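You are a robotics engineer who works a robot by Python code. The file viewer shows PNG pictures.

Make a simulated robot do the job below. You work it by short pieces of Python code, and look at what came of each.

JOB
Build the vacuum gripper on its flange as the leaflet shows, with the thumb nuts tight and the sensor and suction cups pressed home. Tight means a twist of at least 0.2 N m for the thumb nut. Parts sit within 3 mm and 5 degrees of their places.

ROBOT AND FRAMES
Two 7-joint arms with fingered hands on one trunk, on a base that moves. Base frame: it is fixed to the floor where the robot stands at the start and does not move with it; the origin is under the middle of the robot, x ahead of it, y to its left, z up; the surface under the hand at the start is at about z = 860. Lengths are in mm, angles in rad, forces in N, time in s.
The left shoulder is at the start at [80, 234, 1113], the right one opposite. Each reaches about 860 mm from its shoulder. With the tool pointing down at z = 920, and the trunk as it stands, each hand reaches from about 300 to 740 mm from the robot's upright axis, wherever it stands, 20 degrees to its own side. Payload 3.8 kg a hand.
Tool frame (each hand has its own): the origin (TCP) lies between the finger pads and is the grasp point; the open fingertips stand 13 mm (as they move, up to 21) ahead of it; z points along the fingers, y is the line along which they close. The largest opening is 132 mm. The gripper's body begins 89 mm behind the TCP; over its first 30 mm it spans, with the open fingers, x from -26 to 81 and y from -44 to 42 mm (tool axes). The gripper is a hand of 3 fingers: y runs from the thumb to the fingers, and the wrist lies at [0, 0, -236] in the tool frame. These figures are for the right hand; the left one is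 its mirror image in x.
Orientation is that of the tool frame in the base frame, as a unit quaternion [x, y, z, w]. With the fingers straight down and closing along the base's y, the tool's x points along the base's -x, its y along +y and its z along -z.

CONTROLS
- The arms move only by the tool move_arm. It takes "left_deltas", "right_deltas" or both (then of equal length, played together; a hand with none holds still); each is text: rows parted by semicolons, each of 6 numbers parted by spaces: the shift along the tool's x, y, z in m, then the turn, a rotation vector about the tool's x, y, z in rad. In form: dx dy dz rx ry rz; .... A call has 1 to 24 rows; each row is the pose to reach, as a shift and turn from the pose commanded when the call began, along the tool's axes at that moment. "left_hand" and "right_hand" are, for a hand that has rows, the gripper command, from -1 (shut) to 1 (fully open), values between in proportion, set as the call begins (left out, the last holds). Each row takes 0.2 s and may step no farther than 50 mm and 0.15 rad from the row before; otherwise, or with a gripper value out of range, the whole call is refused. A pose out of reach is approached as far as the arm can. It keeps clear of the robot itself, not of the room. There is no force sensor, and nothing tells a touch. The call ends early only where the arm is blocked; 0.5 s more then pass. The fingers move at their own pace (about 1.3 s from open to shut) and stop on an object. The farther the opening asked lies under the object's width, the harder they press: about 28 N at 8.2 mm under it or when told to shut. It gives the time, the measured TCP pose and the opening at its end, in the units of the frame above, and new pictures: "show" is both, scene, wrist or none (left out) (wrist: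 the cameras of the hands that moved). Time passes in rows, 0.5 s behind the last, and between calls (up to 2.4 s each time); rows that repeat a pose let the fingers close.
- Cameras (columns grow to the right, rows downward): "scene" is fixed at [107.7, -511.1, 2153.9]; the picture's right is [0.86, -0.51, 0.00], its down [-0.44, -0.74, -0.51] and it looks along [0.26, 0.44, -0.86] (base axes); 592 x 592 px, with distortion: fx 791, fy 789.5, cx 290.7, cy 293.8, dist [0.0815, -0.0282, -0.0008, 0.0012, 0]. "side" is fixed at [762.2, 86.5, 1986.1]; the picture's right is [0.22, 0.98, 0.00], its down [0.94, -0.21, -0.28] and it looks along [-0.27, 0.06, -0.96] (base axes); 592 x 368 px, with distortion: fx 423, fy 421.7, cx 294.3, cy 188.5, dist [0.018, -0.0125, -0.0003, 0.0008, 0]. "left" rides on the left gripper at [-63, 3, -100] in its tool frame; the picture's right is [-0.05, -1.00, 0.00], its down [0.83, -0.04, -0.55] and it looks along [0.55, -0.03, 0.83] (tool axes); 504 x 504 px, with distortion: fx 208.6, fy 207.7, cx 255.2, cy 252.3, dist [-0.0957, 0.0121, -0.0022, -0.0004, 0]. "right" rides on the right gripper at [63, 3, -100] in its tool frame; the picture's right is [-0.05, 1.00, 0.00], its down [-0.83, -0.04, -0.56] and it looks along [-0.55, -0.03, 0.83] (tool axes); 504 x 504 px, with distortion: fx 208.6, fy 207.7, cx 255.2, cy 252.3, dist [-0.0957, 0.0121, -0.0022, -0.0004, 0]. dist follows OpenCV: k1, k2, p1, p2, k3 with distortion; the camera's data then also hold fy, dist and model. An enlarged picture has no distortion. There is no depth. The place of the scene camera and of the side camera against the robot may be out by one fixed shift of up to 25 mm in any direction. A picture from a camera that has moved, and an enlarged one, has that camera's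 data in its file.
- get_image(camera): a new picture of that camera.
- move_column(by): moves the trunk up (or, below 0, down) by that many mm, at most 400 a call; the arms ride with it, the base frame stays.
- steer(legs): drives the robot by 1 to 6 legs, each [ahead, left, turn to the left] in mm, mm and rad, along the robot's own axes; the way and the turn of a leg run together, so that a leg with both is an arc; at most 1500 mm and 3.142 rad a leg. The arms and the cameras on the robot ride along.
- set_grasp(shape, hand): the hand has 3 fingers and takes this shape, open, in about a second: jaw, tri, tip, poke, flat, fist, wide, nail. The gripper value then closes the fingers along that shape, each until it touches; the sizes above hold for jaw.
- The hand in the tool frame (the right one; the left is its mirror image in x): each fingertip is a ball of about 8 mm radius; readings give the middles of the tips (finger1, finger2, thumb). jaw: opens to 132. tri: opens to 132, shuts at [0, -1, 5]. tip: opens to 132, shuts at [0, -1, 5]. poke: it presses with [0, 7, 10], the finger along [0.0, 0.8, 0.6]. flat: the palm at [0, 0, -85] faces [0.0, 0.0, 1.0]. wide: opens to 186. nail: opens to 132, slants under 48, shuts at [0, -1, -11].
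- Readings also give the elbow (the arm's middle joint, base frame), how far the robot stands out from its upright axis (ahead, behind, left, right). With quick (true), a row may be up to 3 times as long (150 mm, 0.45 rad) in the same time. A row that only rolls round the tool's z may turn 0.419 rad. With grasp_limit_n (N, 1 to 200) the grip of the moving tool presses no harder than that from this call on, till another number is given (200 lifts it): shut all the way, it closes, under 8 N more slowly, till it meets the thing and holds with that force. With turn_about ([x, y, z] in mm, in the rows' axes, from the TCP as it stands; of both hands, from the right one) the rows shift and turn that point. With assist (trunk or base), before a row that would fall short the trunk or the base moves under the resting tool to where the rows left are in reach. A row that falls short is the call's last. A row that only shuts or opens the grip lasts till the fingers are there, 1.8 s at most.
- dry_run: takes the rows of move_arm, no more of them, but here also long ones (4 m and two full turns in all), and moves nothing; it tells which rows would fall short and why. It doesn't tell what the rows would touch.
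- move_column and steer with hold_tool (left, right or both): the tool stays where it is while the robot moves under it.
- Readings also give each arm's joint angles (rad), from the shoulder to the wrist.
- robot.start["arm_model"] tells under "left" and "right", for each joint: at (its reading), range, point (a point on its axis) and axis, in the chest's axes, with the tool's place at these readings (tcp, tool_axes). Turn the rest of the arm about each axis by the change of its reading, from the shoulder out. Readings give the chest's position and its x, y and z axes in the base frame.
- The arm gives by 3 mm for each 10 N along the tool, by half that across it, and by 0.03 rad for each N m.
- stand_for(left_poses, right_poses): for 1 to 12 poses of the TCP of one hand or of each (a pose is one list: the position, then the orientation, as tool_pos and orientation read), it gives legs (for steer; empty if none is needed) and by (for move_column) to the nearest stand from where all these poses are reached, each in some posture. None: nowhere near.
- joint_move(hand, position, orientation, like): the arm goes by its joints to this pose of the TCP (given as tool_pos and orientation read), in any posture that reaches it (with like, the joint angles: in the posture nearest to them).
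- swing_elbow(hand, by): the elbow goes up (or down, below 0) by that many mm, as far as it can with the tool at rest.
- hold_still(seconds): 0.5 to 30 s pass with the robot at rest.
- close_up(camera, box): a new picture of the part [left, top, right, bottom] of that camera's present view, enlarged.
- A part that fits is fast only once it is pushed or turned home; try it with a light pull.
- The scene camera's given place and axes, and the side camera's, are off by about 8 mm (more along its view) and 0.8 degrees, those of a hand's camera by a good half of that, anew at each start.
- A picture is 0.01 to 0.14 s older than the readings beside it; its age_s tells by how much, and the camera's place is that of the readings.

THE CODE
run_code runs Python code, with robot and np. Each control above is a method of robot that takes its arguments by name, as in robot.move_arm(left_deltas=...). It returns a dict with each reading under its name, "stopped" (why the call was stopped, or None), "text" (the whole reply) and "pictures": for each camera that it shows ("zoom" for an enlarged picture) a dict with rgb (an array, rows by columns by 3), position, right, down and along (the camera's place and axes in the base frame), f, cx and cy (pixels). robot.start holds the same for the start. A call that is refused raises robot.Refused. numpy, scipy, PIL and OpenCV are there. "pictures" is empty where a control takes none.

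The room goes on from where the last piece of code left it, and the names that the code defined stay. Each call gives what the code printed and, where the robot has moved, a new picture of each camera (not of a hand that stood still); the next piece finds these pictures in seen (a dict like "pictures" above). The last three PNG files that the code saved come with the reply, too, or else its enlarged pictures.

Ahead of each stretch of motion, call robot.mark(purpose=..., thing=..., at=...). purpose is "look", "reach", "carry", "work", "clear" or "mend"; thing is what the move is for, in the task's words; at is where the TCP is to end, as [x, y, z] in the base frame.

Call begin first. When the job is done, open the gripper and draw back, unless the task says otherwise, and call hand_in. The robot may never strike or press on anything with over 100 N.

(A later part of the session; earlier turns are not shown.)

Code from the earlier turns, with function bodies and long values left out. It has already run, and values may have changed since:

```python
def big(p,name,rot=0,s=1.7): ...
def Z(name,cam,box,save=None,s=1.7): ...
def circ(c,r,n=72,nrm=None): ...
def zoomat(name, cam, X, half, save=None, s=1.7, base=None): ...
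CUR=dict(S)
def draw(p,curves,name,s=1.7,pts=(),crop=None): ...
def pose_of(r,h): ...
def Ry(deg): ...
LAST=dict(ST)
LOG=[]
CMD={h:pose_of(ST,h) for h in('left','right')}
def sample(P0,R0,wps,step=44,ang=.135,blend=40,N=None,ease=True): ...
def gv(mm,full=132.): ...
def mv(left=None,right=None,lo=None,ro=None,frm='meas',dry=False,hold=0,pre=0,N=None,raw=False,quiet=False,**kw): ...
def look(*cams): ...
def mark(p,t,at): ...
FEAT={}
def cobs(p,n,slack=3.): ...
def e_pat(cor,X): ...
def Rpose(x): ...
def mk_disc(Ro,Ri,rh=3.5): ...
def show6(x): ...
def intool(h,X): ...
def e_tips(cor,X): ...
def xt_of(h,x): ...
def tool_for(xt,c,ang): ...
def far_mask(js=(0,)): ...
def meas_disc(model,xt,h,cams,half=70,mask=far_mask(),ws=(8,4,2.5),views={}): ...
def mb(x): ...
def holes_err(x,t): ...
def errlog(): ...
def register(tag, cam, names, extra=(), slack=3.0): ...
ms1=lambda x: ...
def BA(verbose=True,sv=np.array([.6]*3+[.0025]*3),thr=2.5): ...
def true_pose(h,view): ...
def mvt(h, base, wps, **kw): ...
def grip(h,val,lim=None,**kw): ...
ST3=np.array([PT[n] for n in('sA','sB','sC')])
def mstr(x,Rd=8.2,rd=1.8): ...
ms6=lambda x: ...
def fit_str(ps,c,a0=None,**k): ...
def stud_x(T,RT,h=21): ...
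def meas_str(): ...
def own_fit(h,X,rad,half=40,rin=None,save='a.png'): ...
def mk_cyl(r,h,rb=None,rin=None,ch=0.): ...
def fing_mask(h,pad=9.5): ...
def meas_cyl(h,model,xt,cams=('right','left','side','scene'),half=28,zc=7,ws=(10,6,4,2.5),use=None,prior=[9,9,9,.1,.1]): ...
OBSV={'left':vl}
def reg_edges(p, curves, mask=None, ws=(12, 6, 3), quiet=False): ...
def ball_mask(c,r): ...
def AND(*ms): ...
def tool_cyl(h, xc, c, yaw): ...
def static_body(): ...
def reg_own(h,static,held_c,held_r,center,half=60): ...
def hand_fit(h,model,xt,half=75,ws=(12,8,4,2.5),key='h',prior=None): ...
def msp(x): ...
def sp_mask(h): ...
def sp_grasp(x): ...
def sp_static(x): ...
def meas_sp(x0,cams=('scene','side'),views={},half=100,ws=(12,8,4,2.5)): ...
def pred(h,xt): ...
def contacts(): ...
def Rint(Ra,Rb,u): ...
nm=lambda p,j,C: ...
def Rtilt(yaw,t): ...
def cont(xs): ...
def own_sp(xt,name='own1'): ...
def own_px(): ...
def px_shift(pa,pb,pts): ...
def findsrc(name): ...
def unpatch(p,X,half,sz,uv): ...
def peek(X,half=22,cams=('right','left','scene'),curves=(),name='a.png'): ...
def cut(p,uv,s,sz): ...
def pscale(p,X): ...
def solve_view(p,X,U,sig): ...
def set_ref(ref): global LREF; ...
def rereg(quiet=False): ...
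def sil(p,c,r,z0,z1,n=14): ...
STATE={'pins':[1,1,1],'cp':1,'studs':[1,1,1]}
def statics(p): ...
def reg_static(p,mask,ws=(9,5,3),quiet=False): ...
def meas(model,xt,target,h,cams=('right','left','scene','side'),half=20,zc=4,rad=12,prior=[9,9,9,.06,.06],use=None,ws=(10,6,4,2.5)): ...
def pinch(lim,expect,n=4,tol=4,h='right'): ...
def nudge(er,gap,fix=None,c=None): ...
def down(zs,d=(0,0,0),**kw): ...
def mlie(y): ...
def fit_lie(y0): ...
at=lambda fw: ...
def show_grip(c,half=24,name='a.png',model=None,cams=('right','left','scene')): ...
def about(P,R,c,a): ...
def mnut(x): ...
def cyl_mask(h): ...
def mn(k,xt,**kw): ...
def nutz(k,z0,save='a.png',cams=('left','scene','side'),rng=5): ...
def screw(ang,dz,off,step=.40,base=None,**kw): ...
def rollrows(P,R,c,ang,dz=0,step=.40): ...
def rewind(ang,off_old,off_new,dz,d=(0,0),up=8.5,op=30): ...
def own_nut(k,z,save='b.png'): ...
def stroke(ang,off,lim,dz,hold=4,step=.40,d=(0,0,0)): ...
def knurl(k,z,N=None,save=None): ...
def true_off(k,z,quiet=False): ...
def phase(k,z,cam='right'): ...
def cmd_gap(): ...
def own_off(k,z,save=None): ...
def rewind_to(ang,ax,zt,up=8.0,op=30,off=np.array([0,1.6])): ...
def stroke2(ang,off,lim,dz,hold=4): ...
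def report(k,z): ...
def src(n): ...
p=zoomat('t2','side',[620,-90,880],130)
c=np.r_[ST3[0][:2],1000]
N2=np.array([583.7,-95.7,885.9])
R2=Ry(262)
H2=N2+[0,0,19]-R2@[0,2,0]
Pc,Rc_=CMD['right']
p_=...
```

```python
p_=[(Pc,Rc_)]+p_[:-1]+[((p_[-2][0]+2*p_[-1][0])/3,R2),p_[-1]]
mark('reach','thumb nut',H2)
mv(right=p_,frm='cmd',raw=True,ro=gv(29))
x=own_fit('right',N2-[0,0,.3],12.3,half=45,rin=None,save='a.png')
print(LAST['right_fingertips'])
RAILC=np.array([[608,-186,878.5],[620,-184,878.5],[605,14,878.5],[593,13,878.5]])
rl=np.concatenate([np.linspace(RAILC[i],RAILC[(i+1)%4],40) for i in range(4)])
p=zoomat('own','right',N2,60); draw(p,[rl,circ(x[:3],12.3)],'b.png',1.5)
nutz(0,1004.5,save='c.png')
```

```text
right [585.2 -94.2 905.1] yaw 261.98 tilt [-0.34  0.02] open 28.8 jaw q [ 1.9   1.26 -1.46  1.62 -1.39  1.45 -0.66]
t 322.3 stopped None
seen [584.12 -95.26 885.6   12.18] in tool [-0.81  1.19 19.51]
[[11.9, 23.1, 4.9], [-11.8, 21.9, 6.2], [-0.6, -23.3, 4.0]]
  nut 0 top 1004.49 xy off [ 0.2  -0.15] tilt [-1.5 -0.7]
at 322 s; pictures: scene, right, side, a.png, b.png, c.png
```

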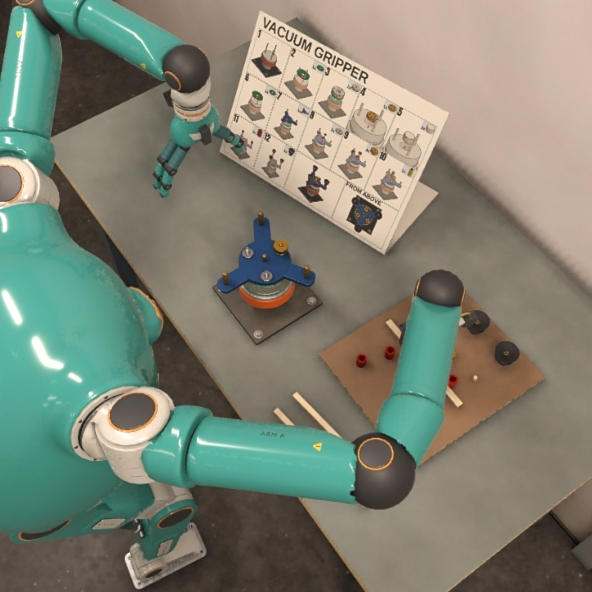

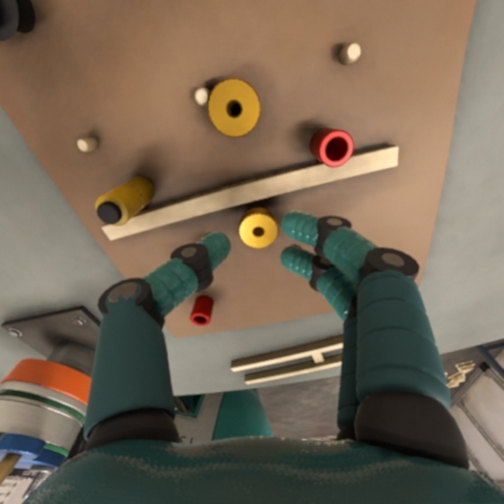

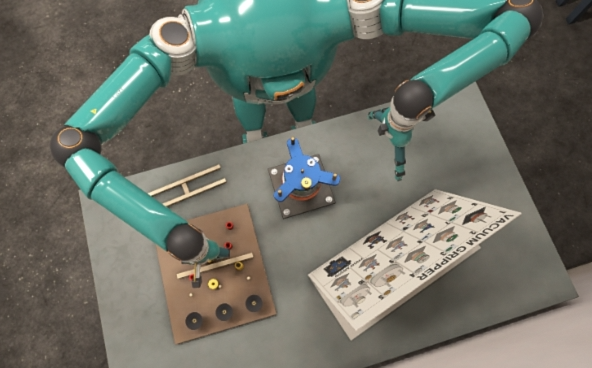

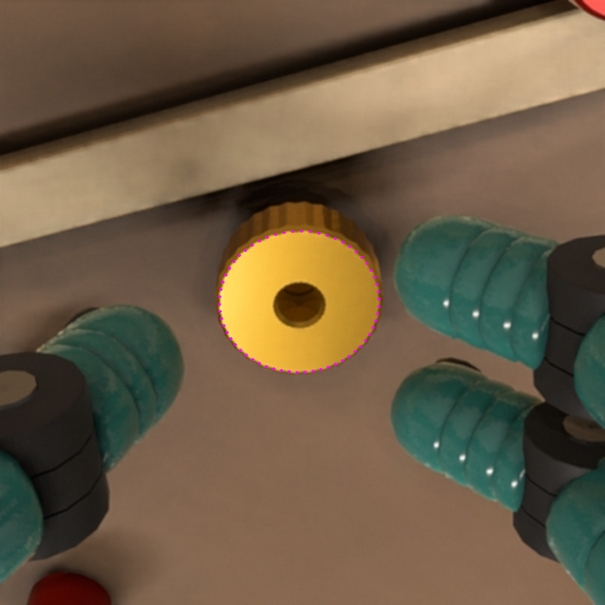

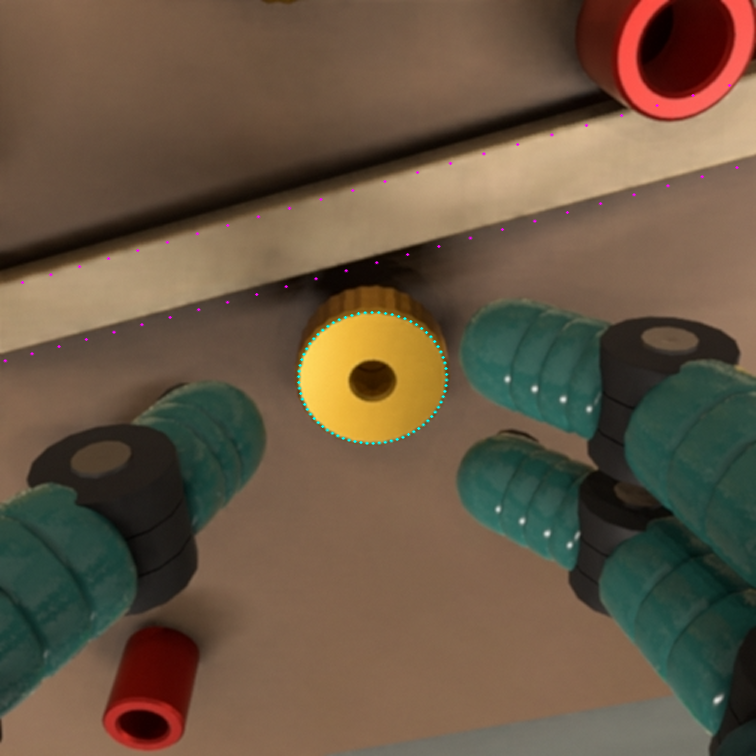

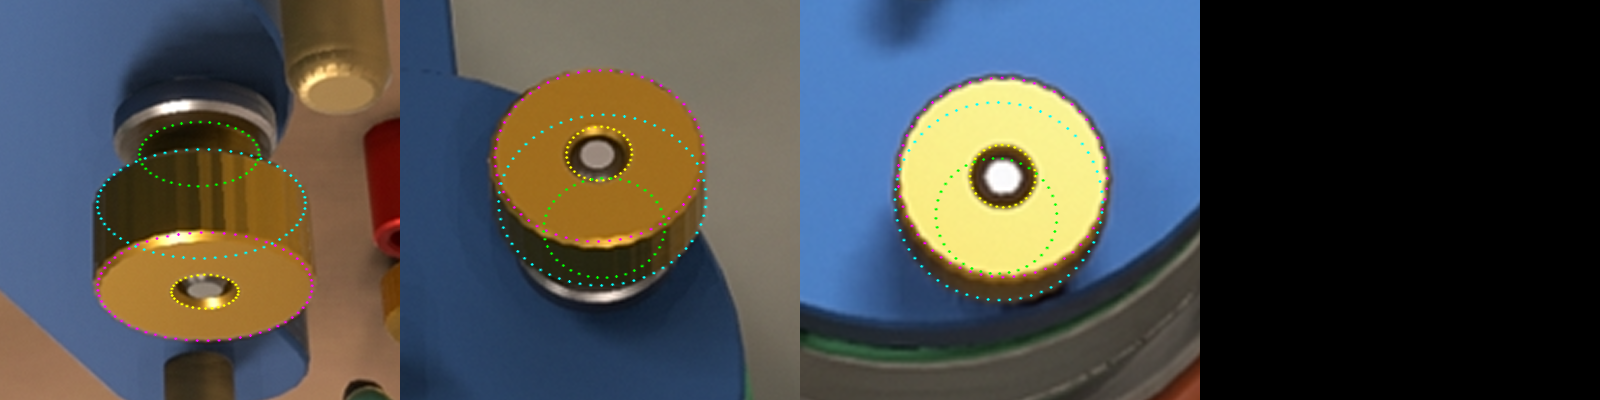

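```python
N2=np.r_[x[:2],885.9]; G_=N2+[0,0,1.0]-R2@[0,2,0]; P_,R_=pose_of(LAST,'right')
mark('reach','thumb nut',G_)
mv(right=[(np.r_[G_[:2],G_[2]+11],R2),(np.r_[G_[:2],G_[2]+4],R2),(G_,R2)],raw=True,ro=gv(33))
x=own_fit('right',N2-[0,0,.3],12.3,half=45,save='a.png')
```

```text
right [583.6 -92.3 885.6] yaw 261.98 tilt [ 0.1  -0.24] open 32.7 jaw q [ 1.87  1.25 -1.47  1.64 -1.42  1.41 -0.65]
t 323.2 stopped None
seen [584.47 -94.38 885.6   12.24] in tool [1.16 1.94 0.01]
at 323 s; pictures: scene, right, side, a.png
```

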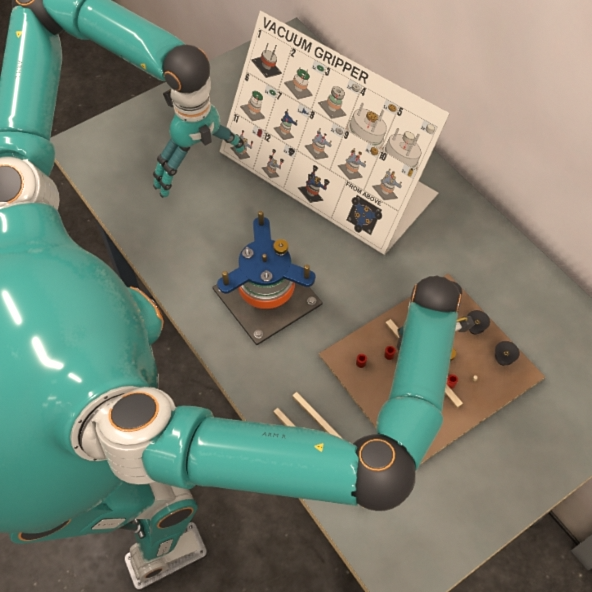

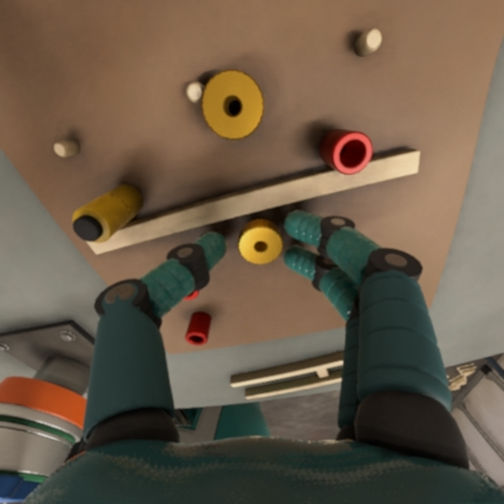

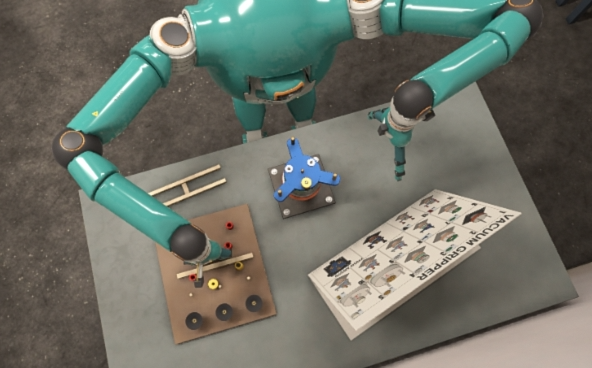

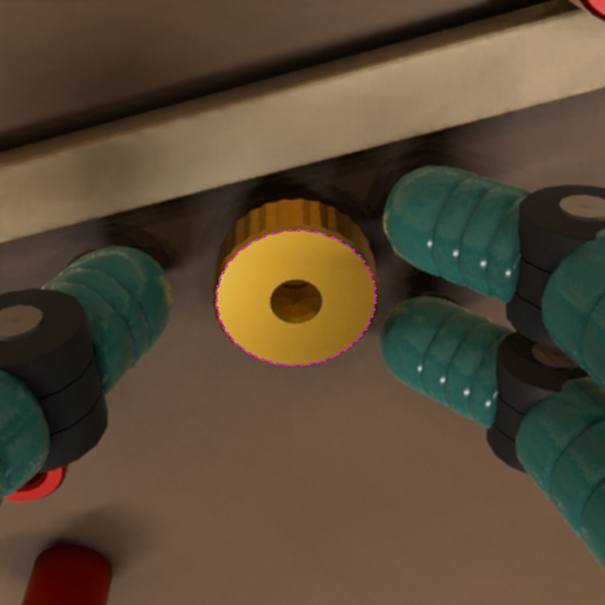

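```python
ok=pinch(9,18,4)
print(ok)
if ok:
    look('right'); pa=dict(CUR['right']); x=own_fit('right',np.r_[x[:2],885.6],12.3,half=40,save='a.png')
    XN=(intool('right',np.r_[x[:2],885.9]),np.array([0,0,-1.])); print(XN)
```

```text
right [583.6 -92.3 885.6] yaw 261.98 tilt [ 0.1  -0.24] open 19.3 jaw q [ 1.87  1.25 -1.47  1.64 -1.42  1.41 -0.65]
t 325.0 stopped None
  tips [[11.8, 17.0, 5.4], [-11.8, 16.4, 5.0], [-0.5, -17.9, 2.7]]
True
seen [584.82 -93.04 885.6   12.35] in tool [1.31 0.56 0.01]
(array([ 1.31479292,  0.55982743, -0.2948587 ]), array([ 0.,  0., -1.]))
at 325 s; pictures: scene, right, side, a.png
```

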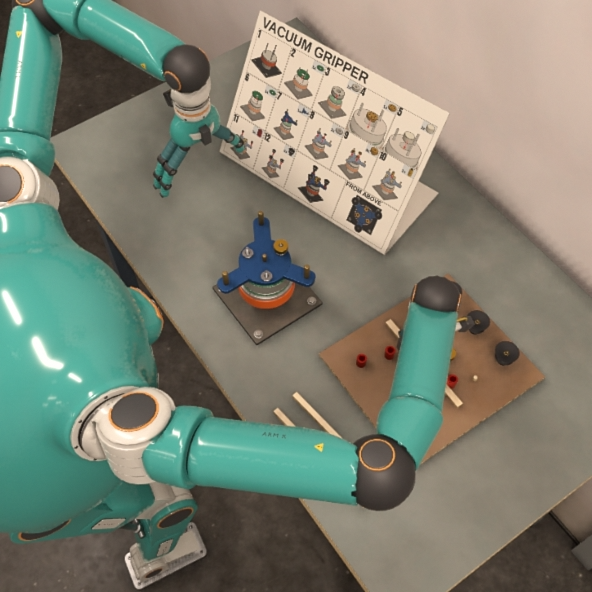

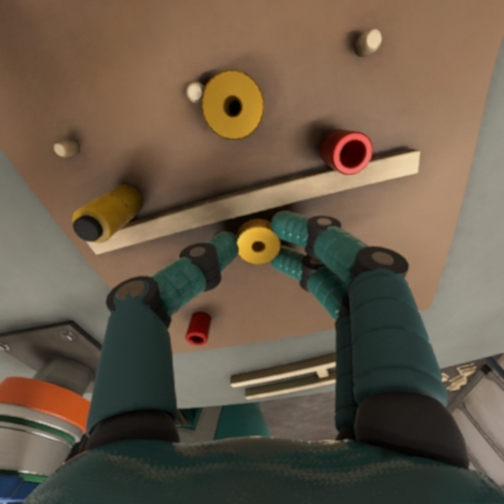

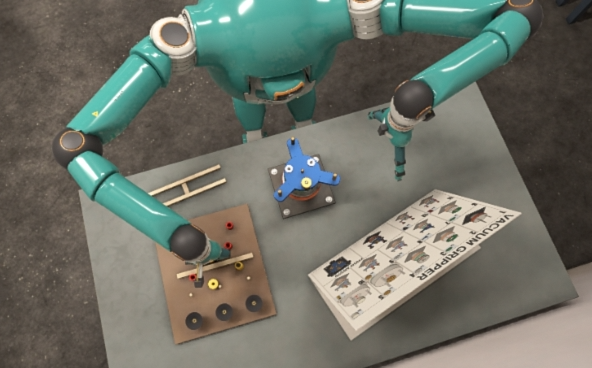

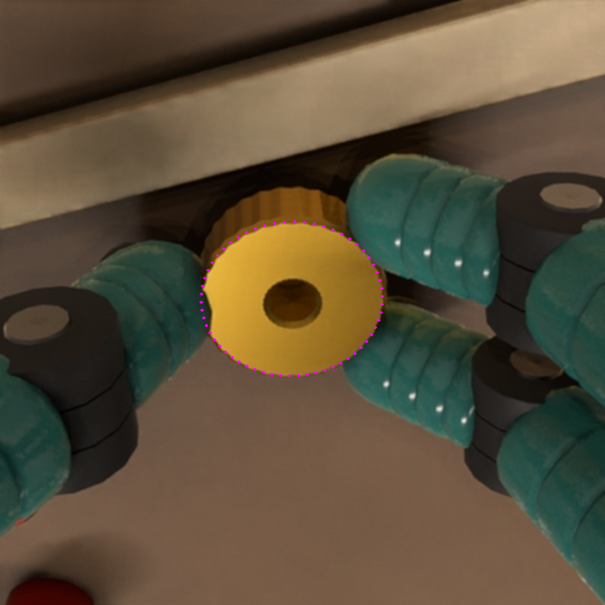

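```python
Pc,Rc_=CMD['right']; HC=tool_cyl('right',XN,ST3[2]+[0,0,16+8],365)
mark('carry','thumb nut',HC[0])
p_=[(Pc+[0,0,z],Rc_) for z in(2,6,13)]
p_+=sample(Pc+[0,0,13],Rc_,[(Pc+[-4,2,38],Ry(275)),(np.array([505,-20,965.]),Ry(335))],step=14,ang=.1,blend=20)
print(len(p_))
mv(right=p_,frm='cmd',raw=True); look('right'); print(px_shift(pa,CUR['right'],[(258,244)]),LAST['right_fingertips'])
```

```text
18
right [504.9 -18.6 964.4] yaw 334.93 tilt [ 0.41 -0.01] open 19.2 jaw q [ 1.95  1.26 -1.3   1.95 -1.35  1.57 -1.57]
t 329.1 stopped None
[(np.int64(14), np.int64(14), 0.38)] [[11.8, 17.0, 5.4], [-12.5, 15.2, 4.0], [-0.5, -17.9, 2.7]]
at 329 s; pictures: scene, right, side
```

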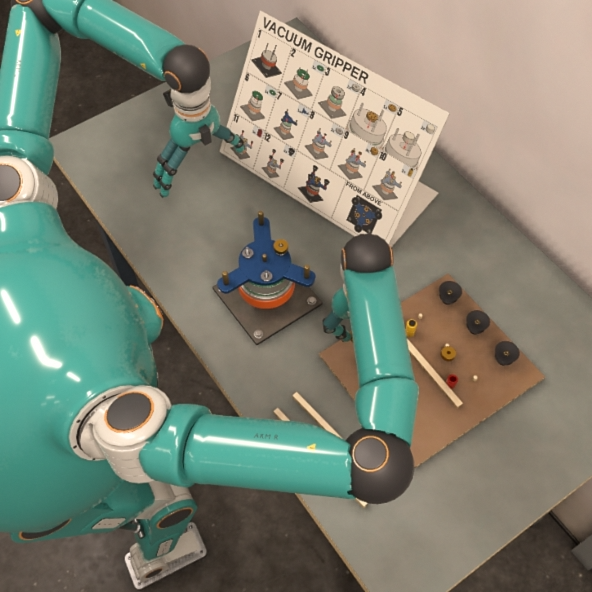

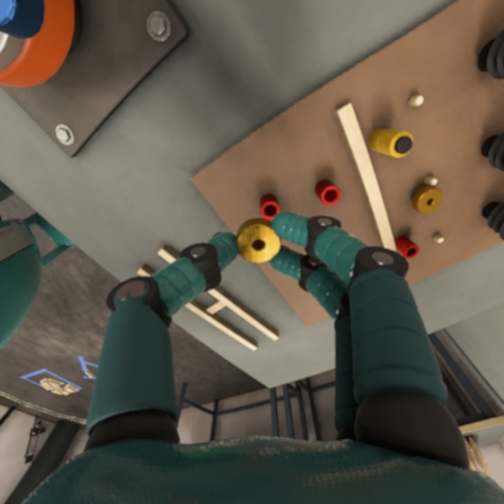

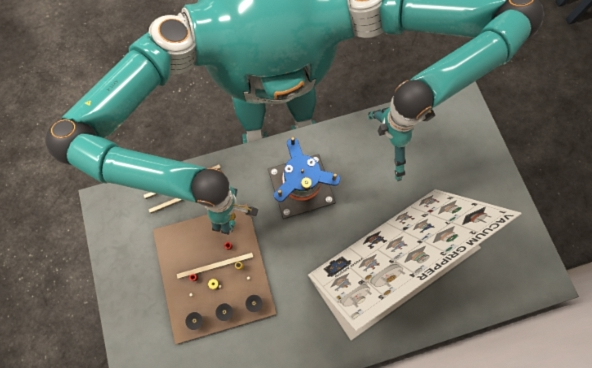

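```python
P_,R_=pose_of(LAST,'right'); c=P_+R_@XN[0]
OBSV['right']=None
show_grip(c,30,'a.png',model=mnut(np.r_[c,0,0]),cams=('right','left','side'))
big(Z('w_e','right',[205,190,315,300]),'b.png',0,1.4)
```

```text
at 329 s; pictures: a.png, b.png
```

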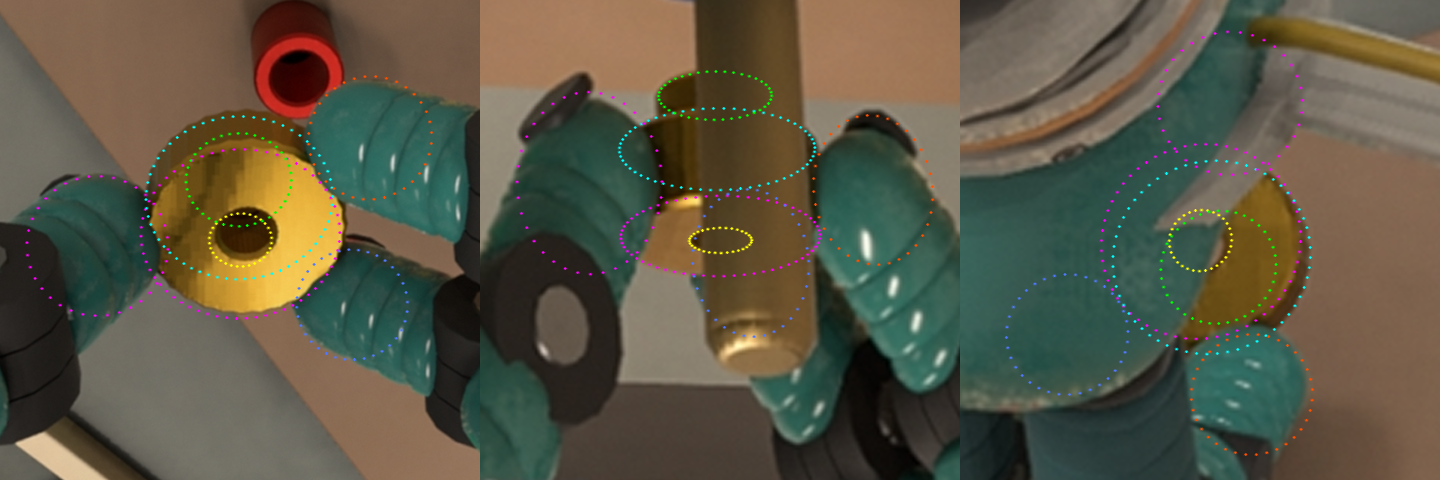

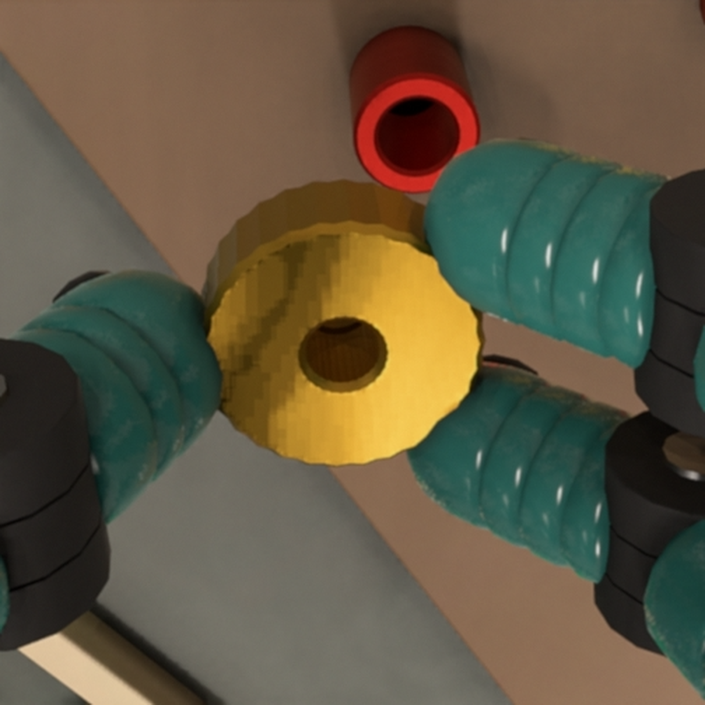

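```python
HC=tool_cyl('right',XN,ST3[2]+[0,0,16+9],365)
Pc,Rc_=CMD['right']
p_=sample(Pc,Rc_,[(np.array([455,45,1022.]),Ry(350)),(HC[0]+[4,-22,9],Ry(363)),HC],step=14,ang=.08,blend=25)
print(len(p_)); print(np.array([p[0] for p in p_]).round(0))
mv(right=p_,frm='cmd',raw=True)
x,er,XN2=mn(2,XN)
big(Z('w_e','right',[205,190,315,300]),'b.png',0,1.2)
```

```text
16
[[ 501.  -15.  970.]
 [ 494.   -5.  978.]
 [ 487.    4.  986.]
 [ 480.   13.  994.]
 [ 473.   22. 1002.]
 [ 466.   31. 1009.]
 [ 459.   41. 1016.]
 [ 453.   52. 1022.]
 [ 448.   64. 1026.]
 [ 444.   77. 1029.]
 [ 439.   90. 1031.]
 [ 435.  103. 1034.]
 [ 430.  116. 1035.]
 [ 426.  130. 1035.]
 [ 424.  140. 1031.]
 [ 424.  145. 1029.]]
right [ 421.6  146.5 1027.1] yaw 4.78 tilt [ 0.33 -0.15] open 18.2 jaw q [ 2.18  0.86 -1.23  1.96 -1.2   1.64 -1.6 ]
t 332.5 stopped None
  left view: n 22 shift [-1.   1.5] res 0.23
  own view: n 82 [0.14 0.24 0.48] [ 0.14  0.14 -0.24]
   n 215 med 0.41 [ 423.32  147.59 1026.93] tilt [-2.4 -0.9] in tool [0.9 1.8 0.2]
bottom - target [-0.39  0.59  6.82]
at 333 s; pictures: scene, right, side, a.png, b.png
```

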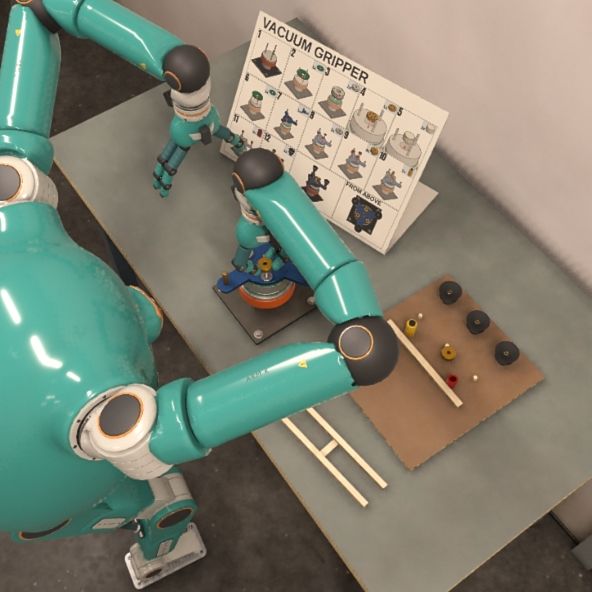

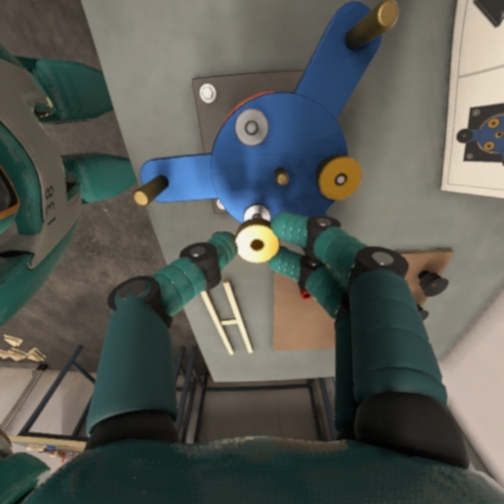

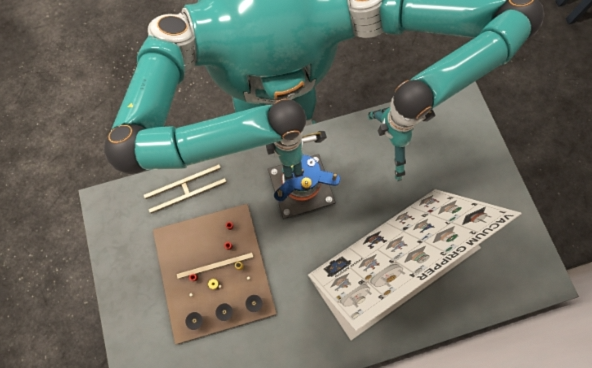

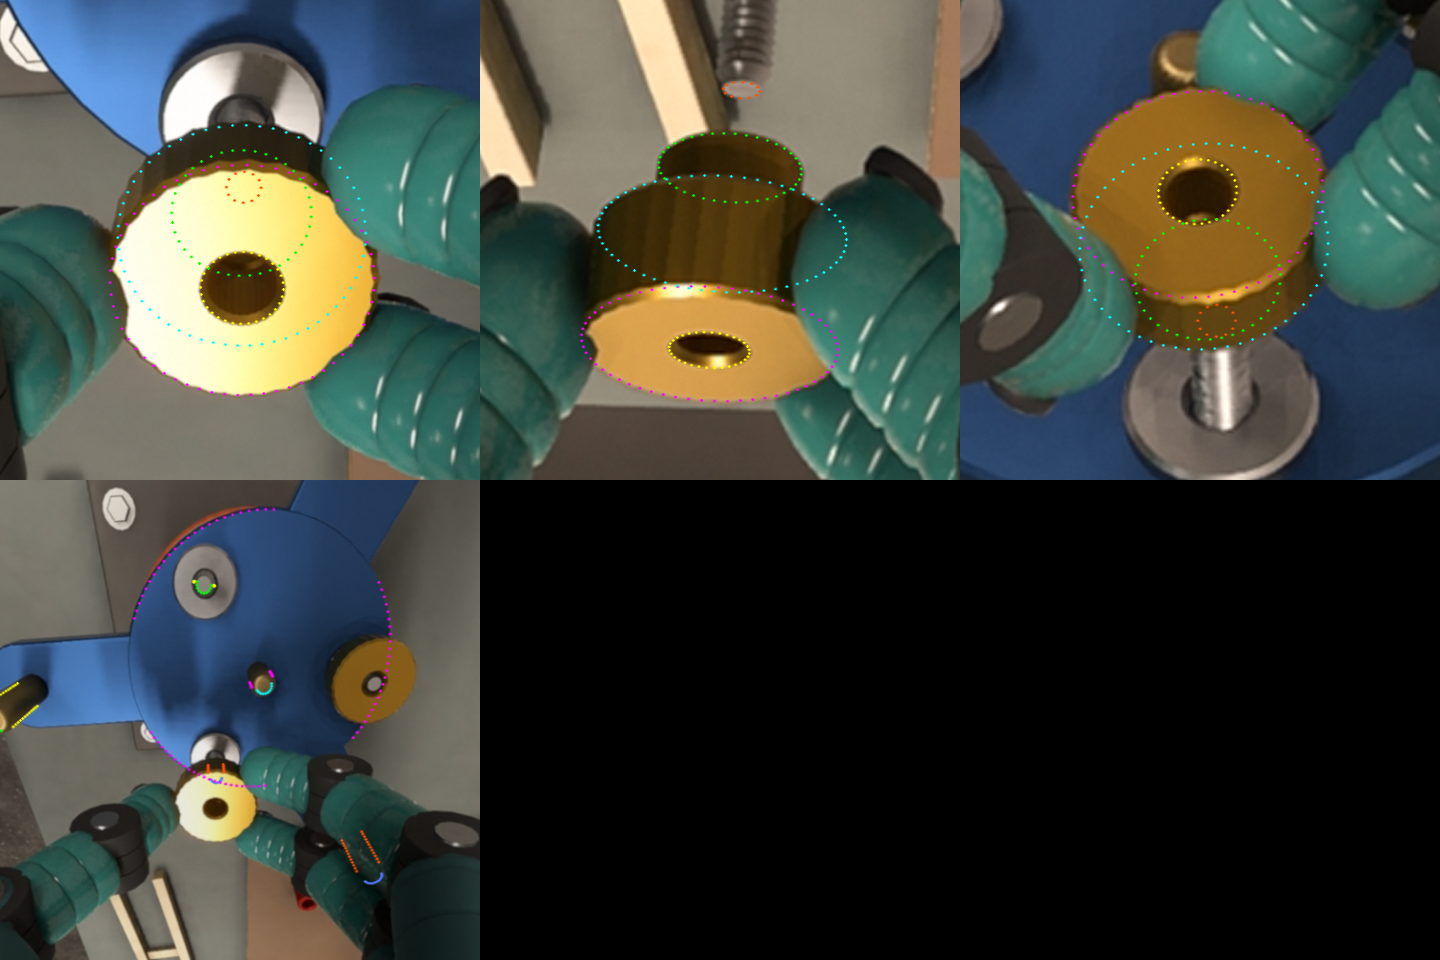

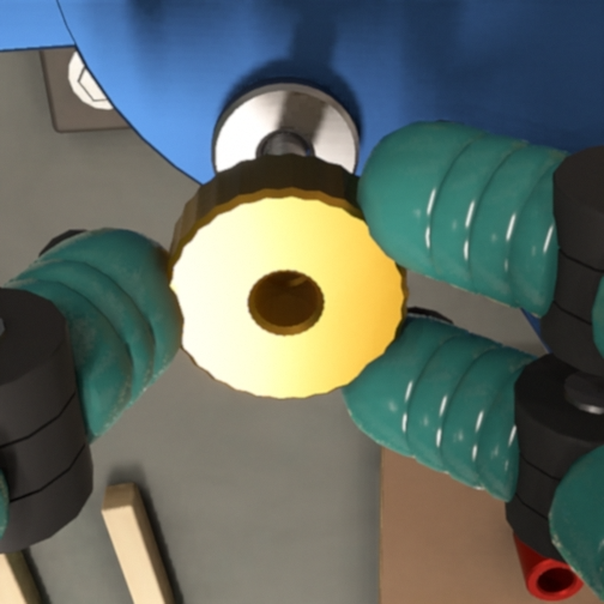

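```python
b_=ST3[2]+er
nudge(er,2.0,fix=x[3:5],c=b_)
x,er,XN2=mn(2,XN2)
```

```text
right [ 422.5  144.2 1023.2] yaw 4.71 tilt [-0.49  2.17] open 18.2 jaw q [ 2.15  0.88 -1.21  1.98 -1.2   1.61 -1.62]
t 333.1 stopped None
  left view: n 22 shift [-1.4  0.5] res 0.18
  own view: n 86 [-0.87  0.54 -0.5 ] [ 0.09  0.19 -0.12]
   n 220 med 0.45 [ 423.94  145.67 1022.49] tilt [ 0.1 -0.1] in tool [1.3 1.6 0.8]
bottom - target [ 0.01 -0.61  2.36]
at 333 s; pictures: scene, right, side, a.png
```

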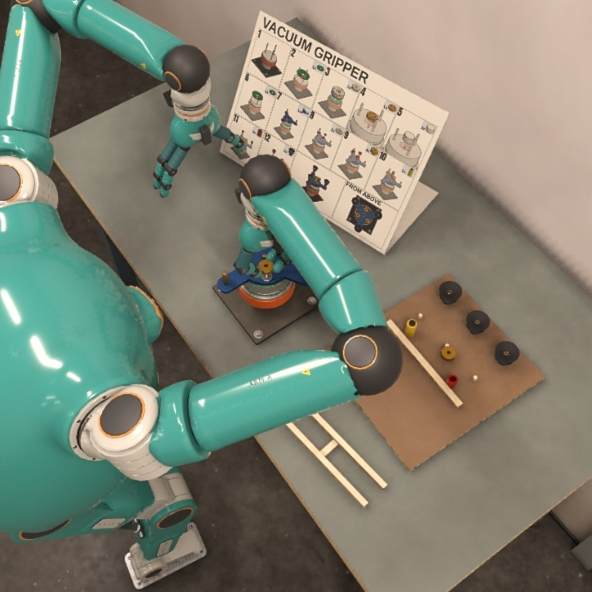

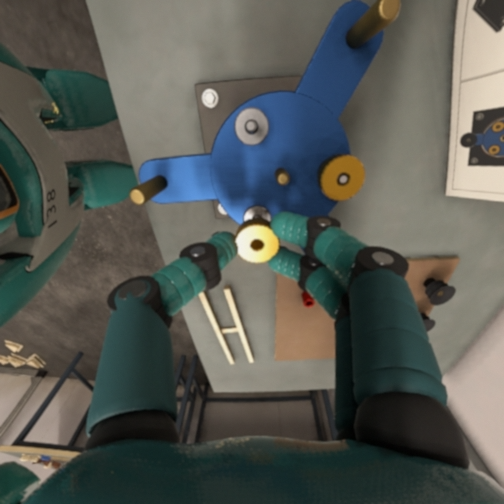

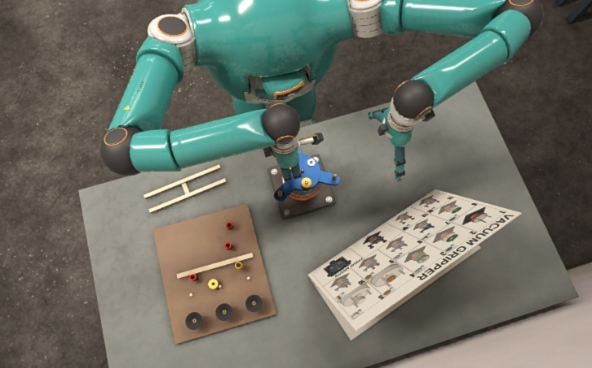

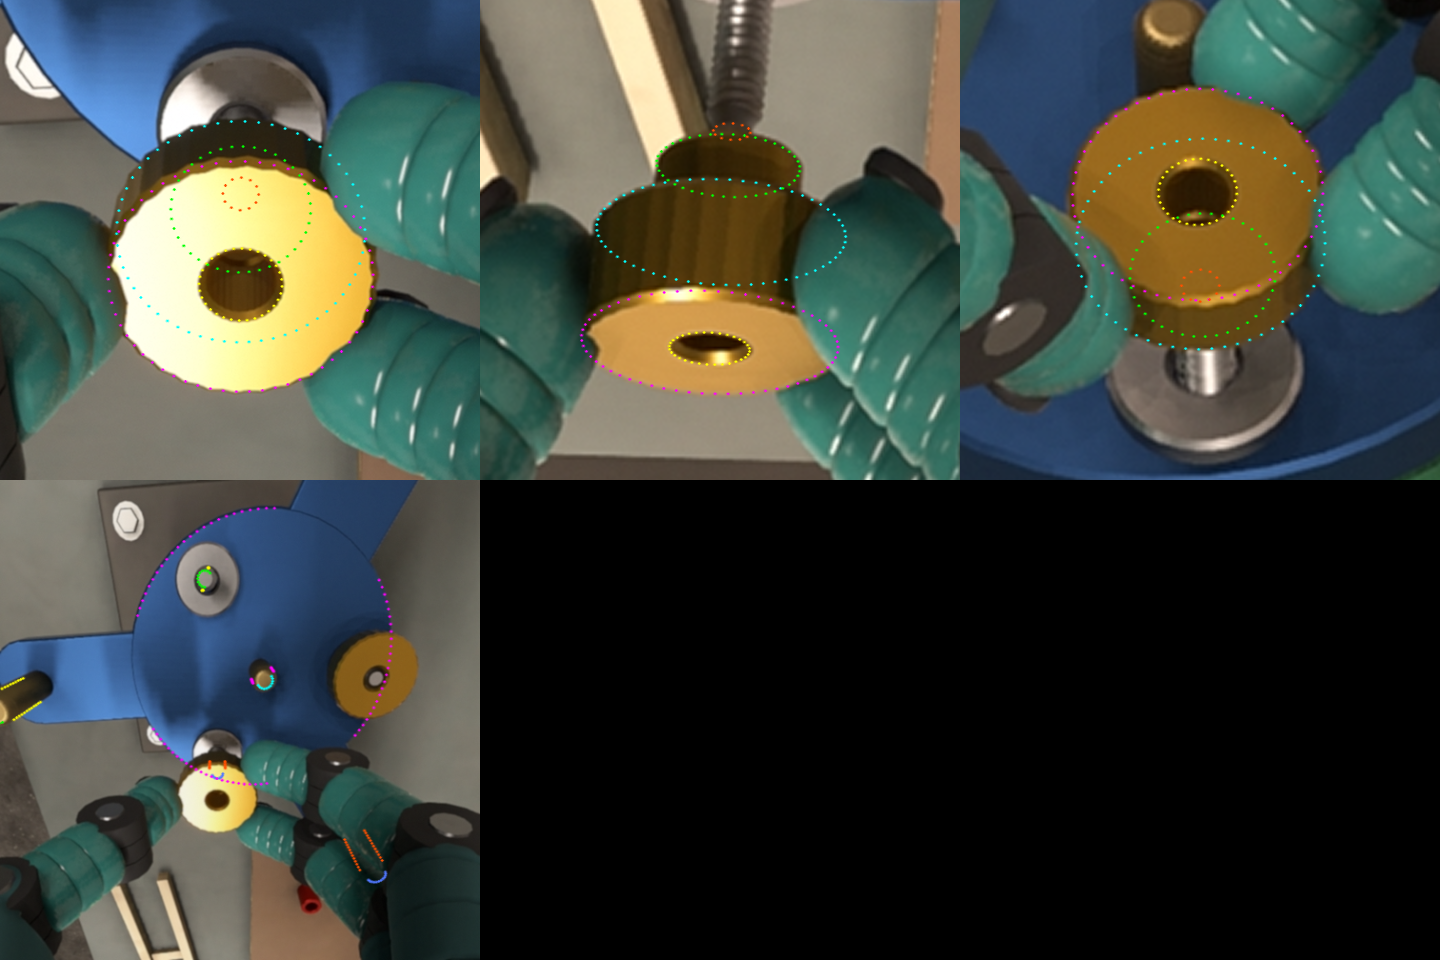

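```python
print(cmd_gap().round(1))
mark('carry','thumb nut',np.r_[CMD['right'][0][:2],1008.5])
down([2,4,6.5,9.5,12,13.6],d=(0,0.4,0))
x=nutz(2,1009,save='a.png'); print(cmd_gap().round(1)); own_off(2,x[2])
```

```text
[0.3 1.4 0.8]
right [ 422.6  145.2 1008.2] yaw 4.79 tilt [-0.66  2.16] open 17.9 jaw q [ 2.14  0.88 -1.24  2.   -1.23  1.58 -1.62]
t 334.5 stopped None
  tips [[11.8, 17.0, 5.4], [-11.6, 15.9, 4.9], [0.2, -17.5, 4.4]]
  nut 2 top 1008.20 xy off [ 0.03 -0.08] tilt [-1.4 -0.3]
[0.  0.1 1.7]
  nut in tool [1.14 2.92 0.02]
at 334 s; pictures: scene, right, side, a.png
```

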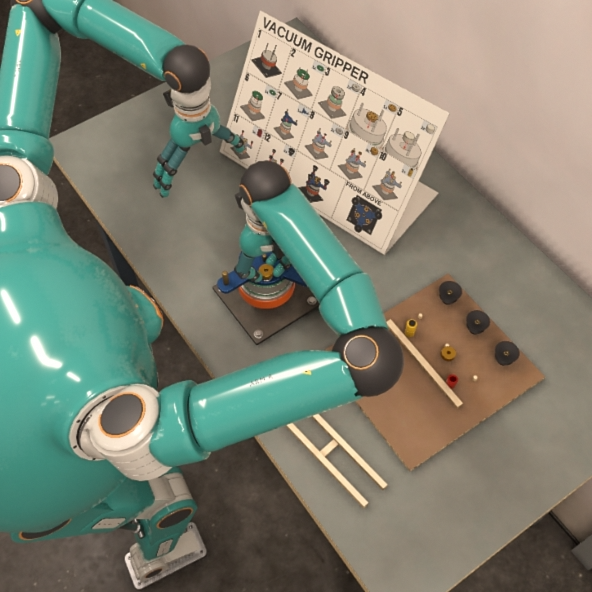

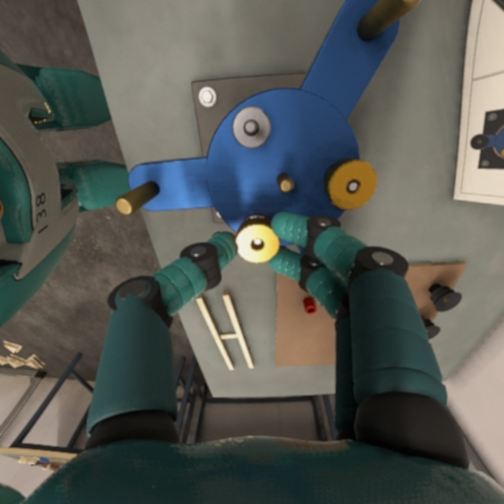

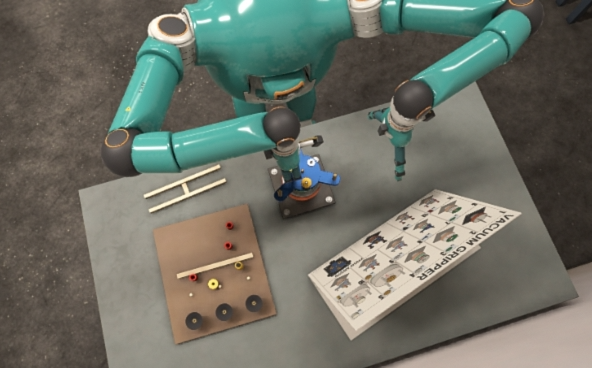

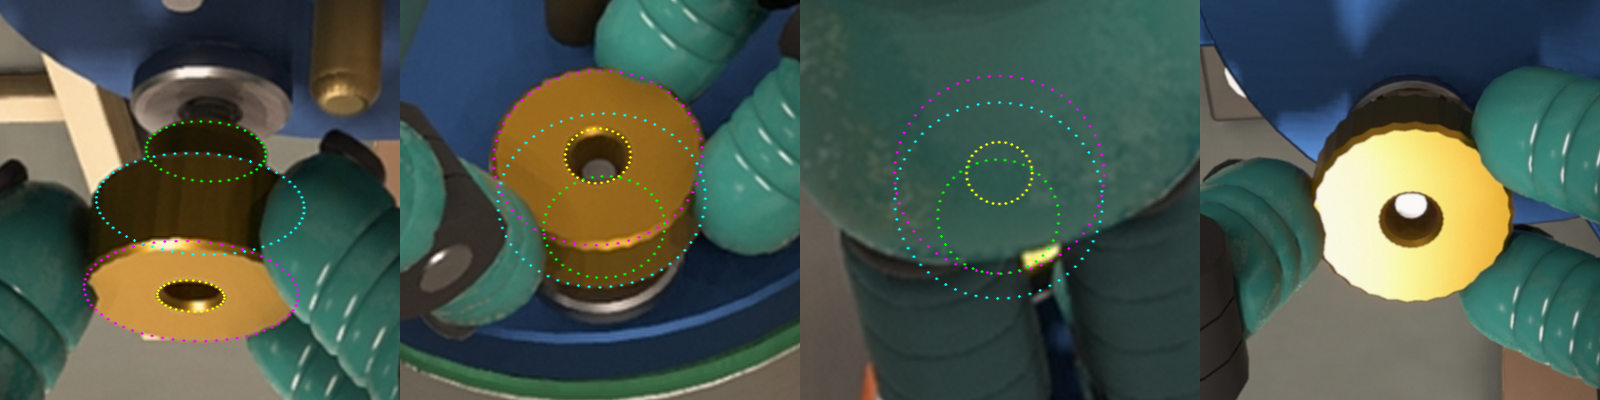

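```python
STATE['studs']=[0,1,0]
AX=np.array([423.8,146.8]); off=np.array([.7,1.55]); R1=Ry(364.7-7)
P1=np.r_[AX,1009.0]-R1@np.r_[off,0]
mark('work','thumb nut',np.r_[AX,1005])
p_=[(P1,R1)]+rollrows(P1,R1,np.r_[AX,1009.],-4.15,-.8)
mv(right=p_,frm='cmd',raw=True,grasp_limit_n=10); print(LAST['right_fingertips'])
zn,ph=report(2,1007.6)
```

```text
right [ 425.5  146.6 1009.3] yaw 120.02 tilt [-0.22 -0.06] open 18.8 jaw q [ 2.66  0.86 -1.86  1.97 -0.93  1.19  2.43]
t 337.4 stopped None
[[11.8, 17.0, 5.4], [-11.6, 15.9, 4.9], [0.2, -17.5, 4.4]]
  nut 2 top 1007.51 xy off [ 0.15 -0.09] tilt [ 0.2 -0.5]
  knurl right amp 0.098 n 30 phase 3.3 deg pts 179
  knurl scene amp 0.054 n 30 phase 3.0 deg pts 148
  nut in tool [1.13 1.39 1.8 ]
  cmd-meas [ 0.9 -1.3 -0.1]
at 337 s; pictures: scene, right, side, a.png, b.png
```

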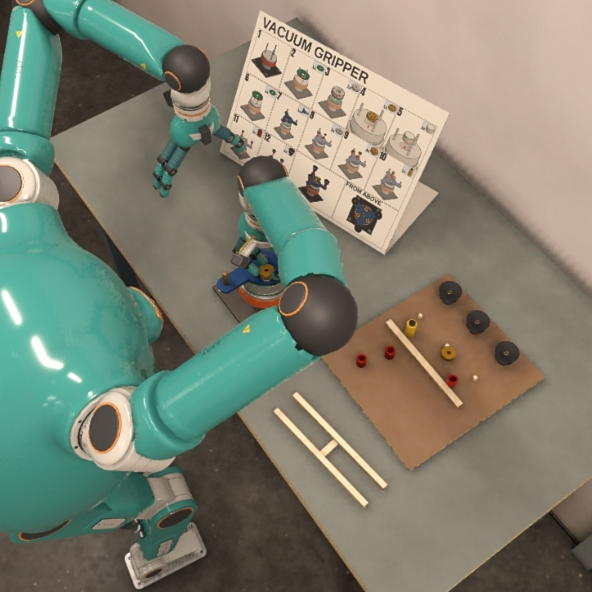

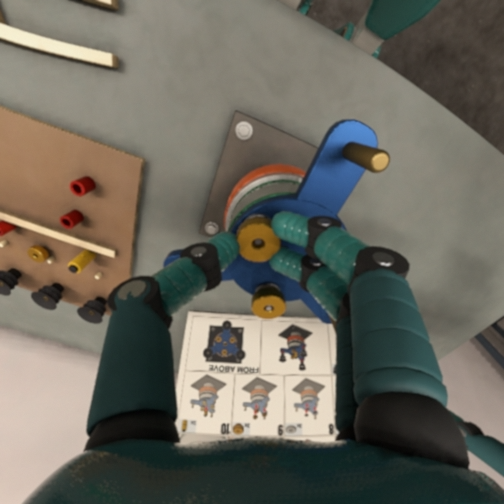

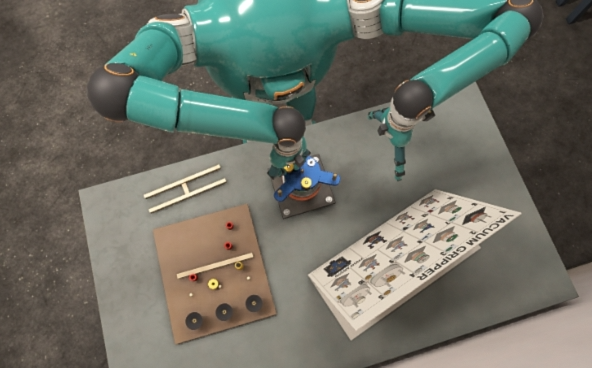

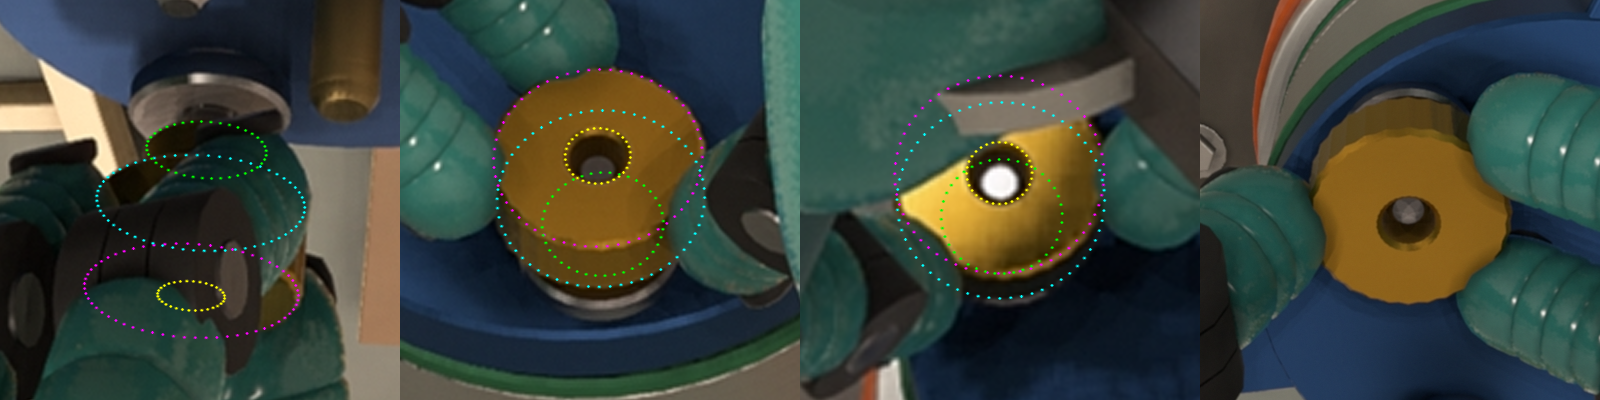

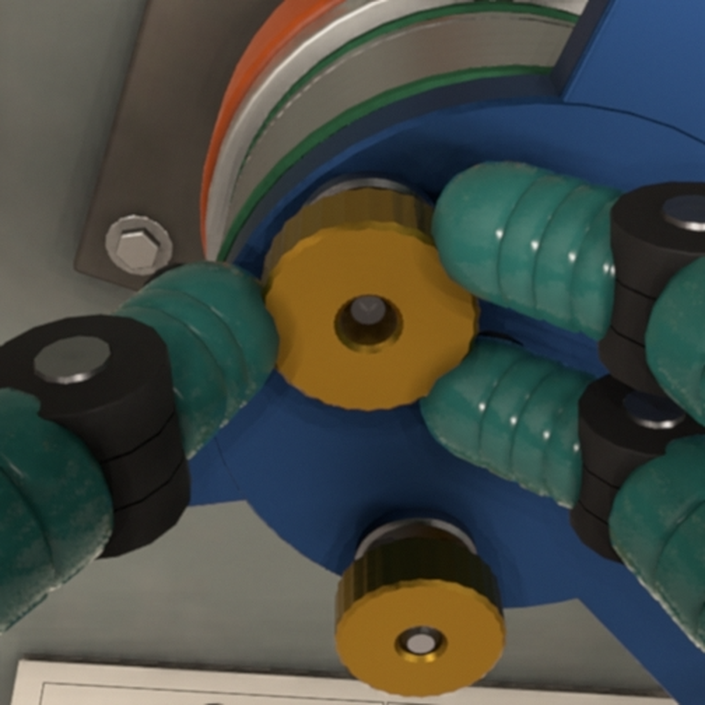

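```python
rewind_to(5.35,AX,zn+1.0); print(LAST['right_fingertips']); t=own_off(2,zn); print(cmd_gap().round(1))
big(Z('w_e','right',[185,180,325,320]),'b.png',0,1.2)
```

```text
right [ 423.1  144.7 1009.4] yaw 66.57 tilt [-0.22  0.05] open 30.0 jaw q [ 2.03  0.82 -1.11  1.98 -1.3   1.72 -2.65]
t 342.4 stopped None
[[12.8, 23.9, 4.5], [-11.5, 23.0, 4.9], [-0.5, -24.2, 3.7]]
  nut in tool [-0.03  3.27  1.89]
[ 0.8  0.2 -0.7]
at 342 s; pictures: scene, right, side, b.png
```

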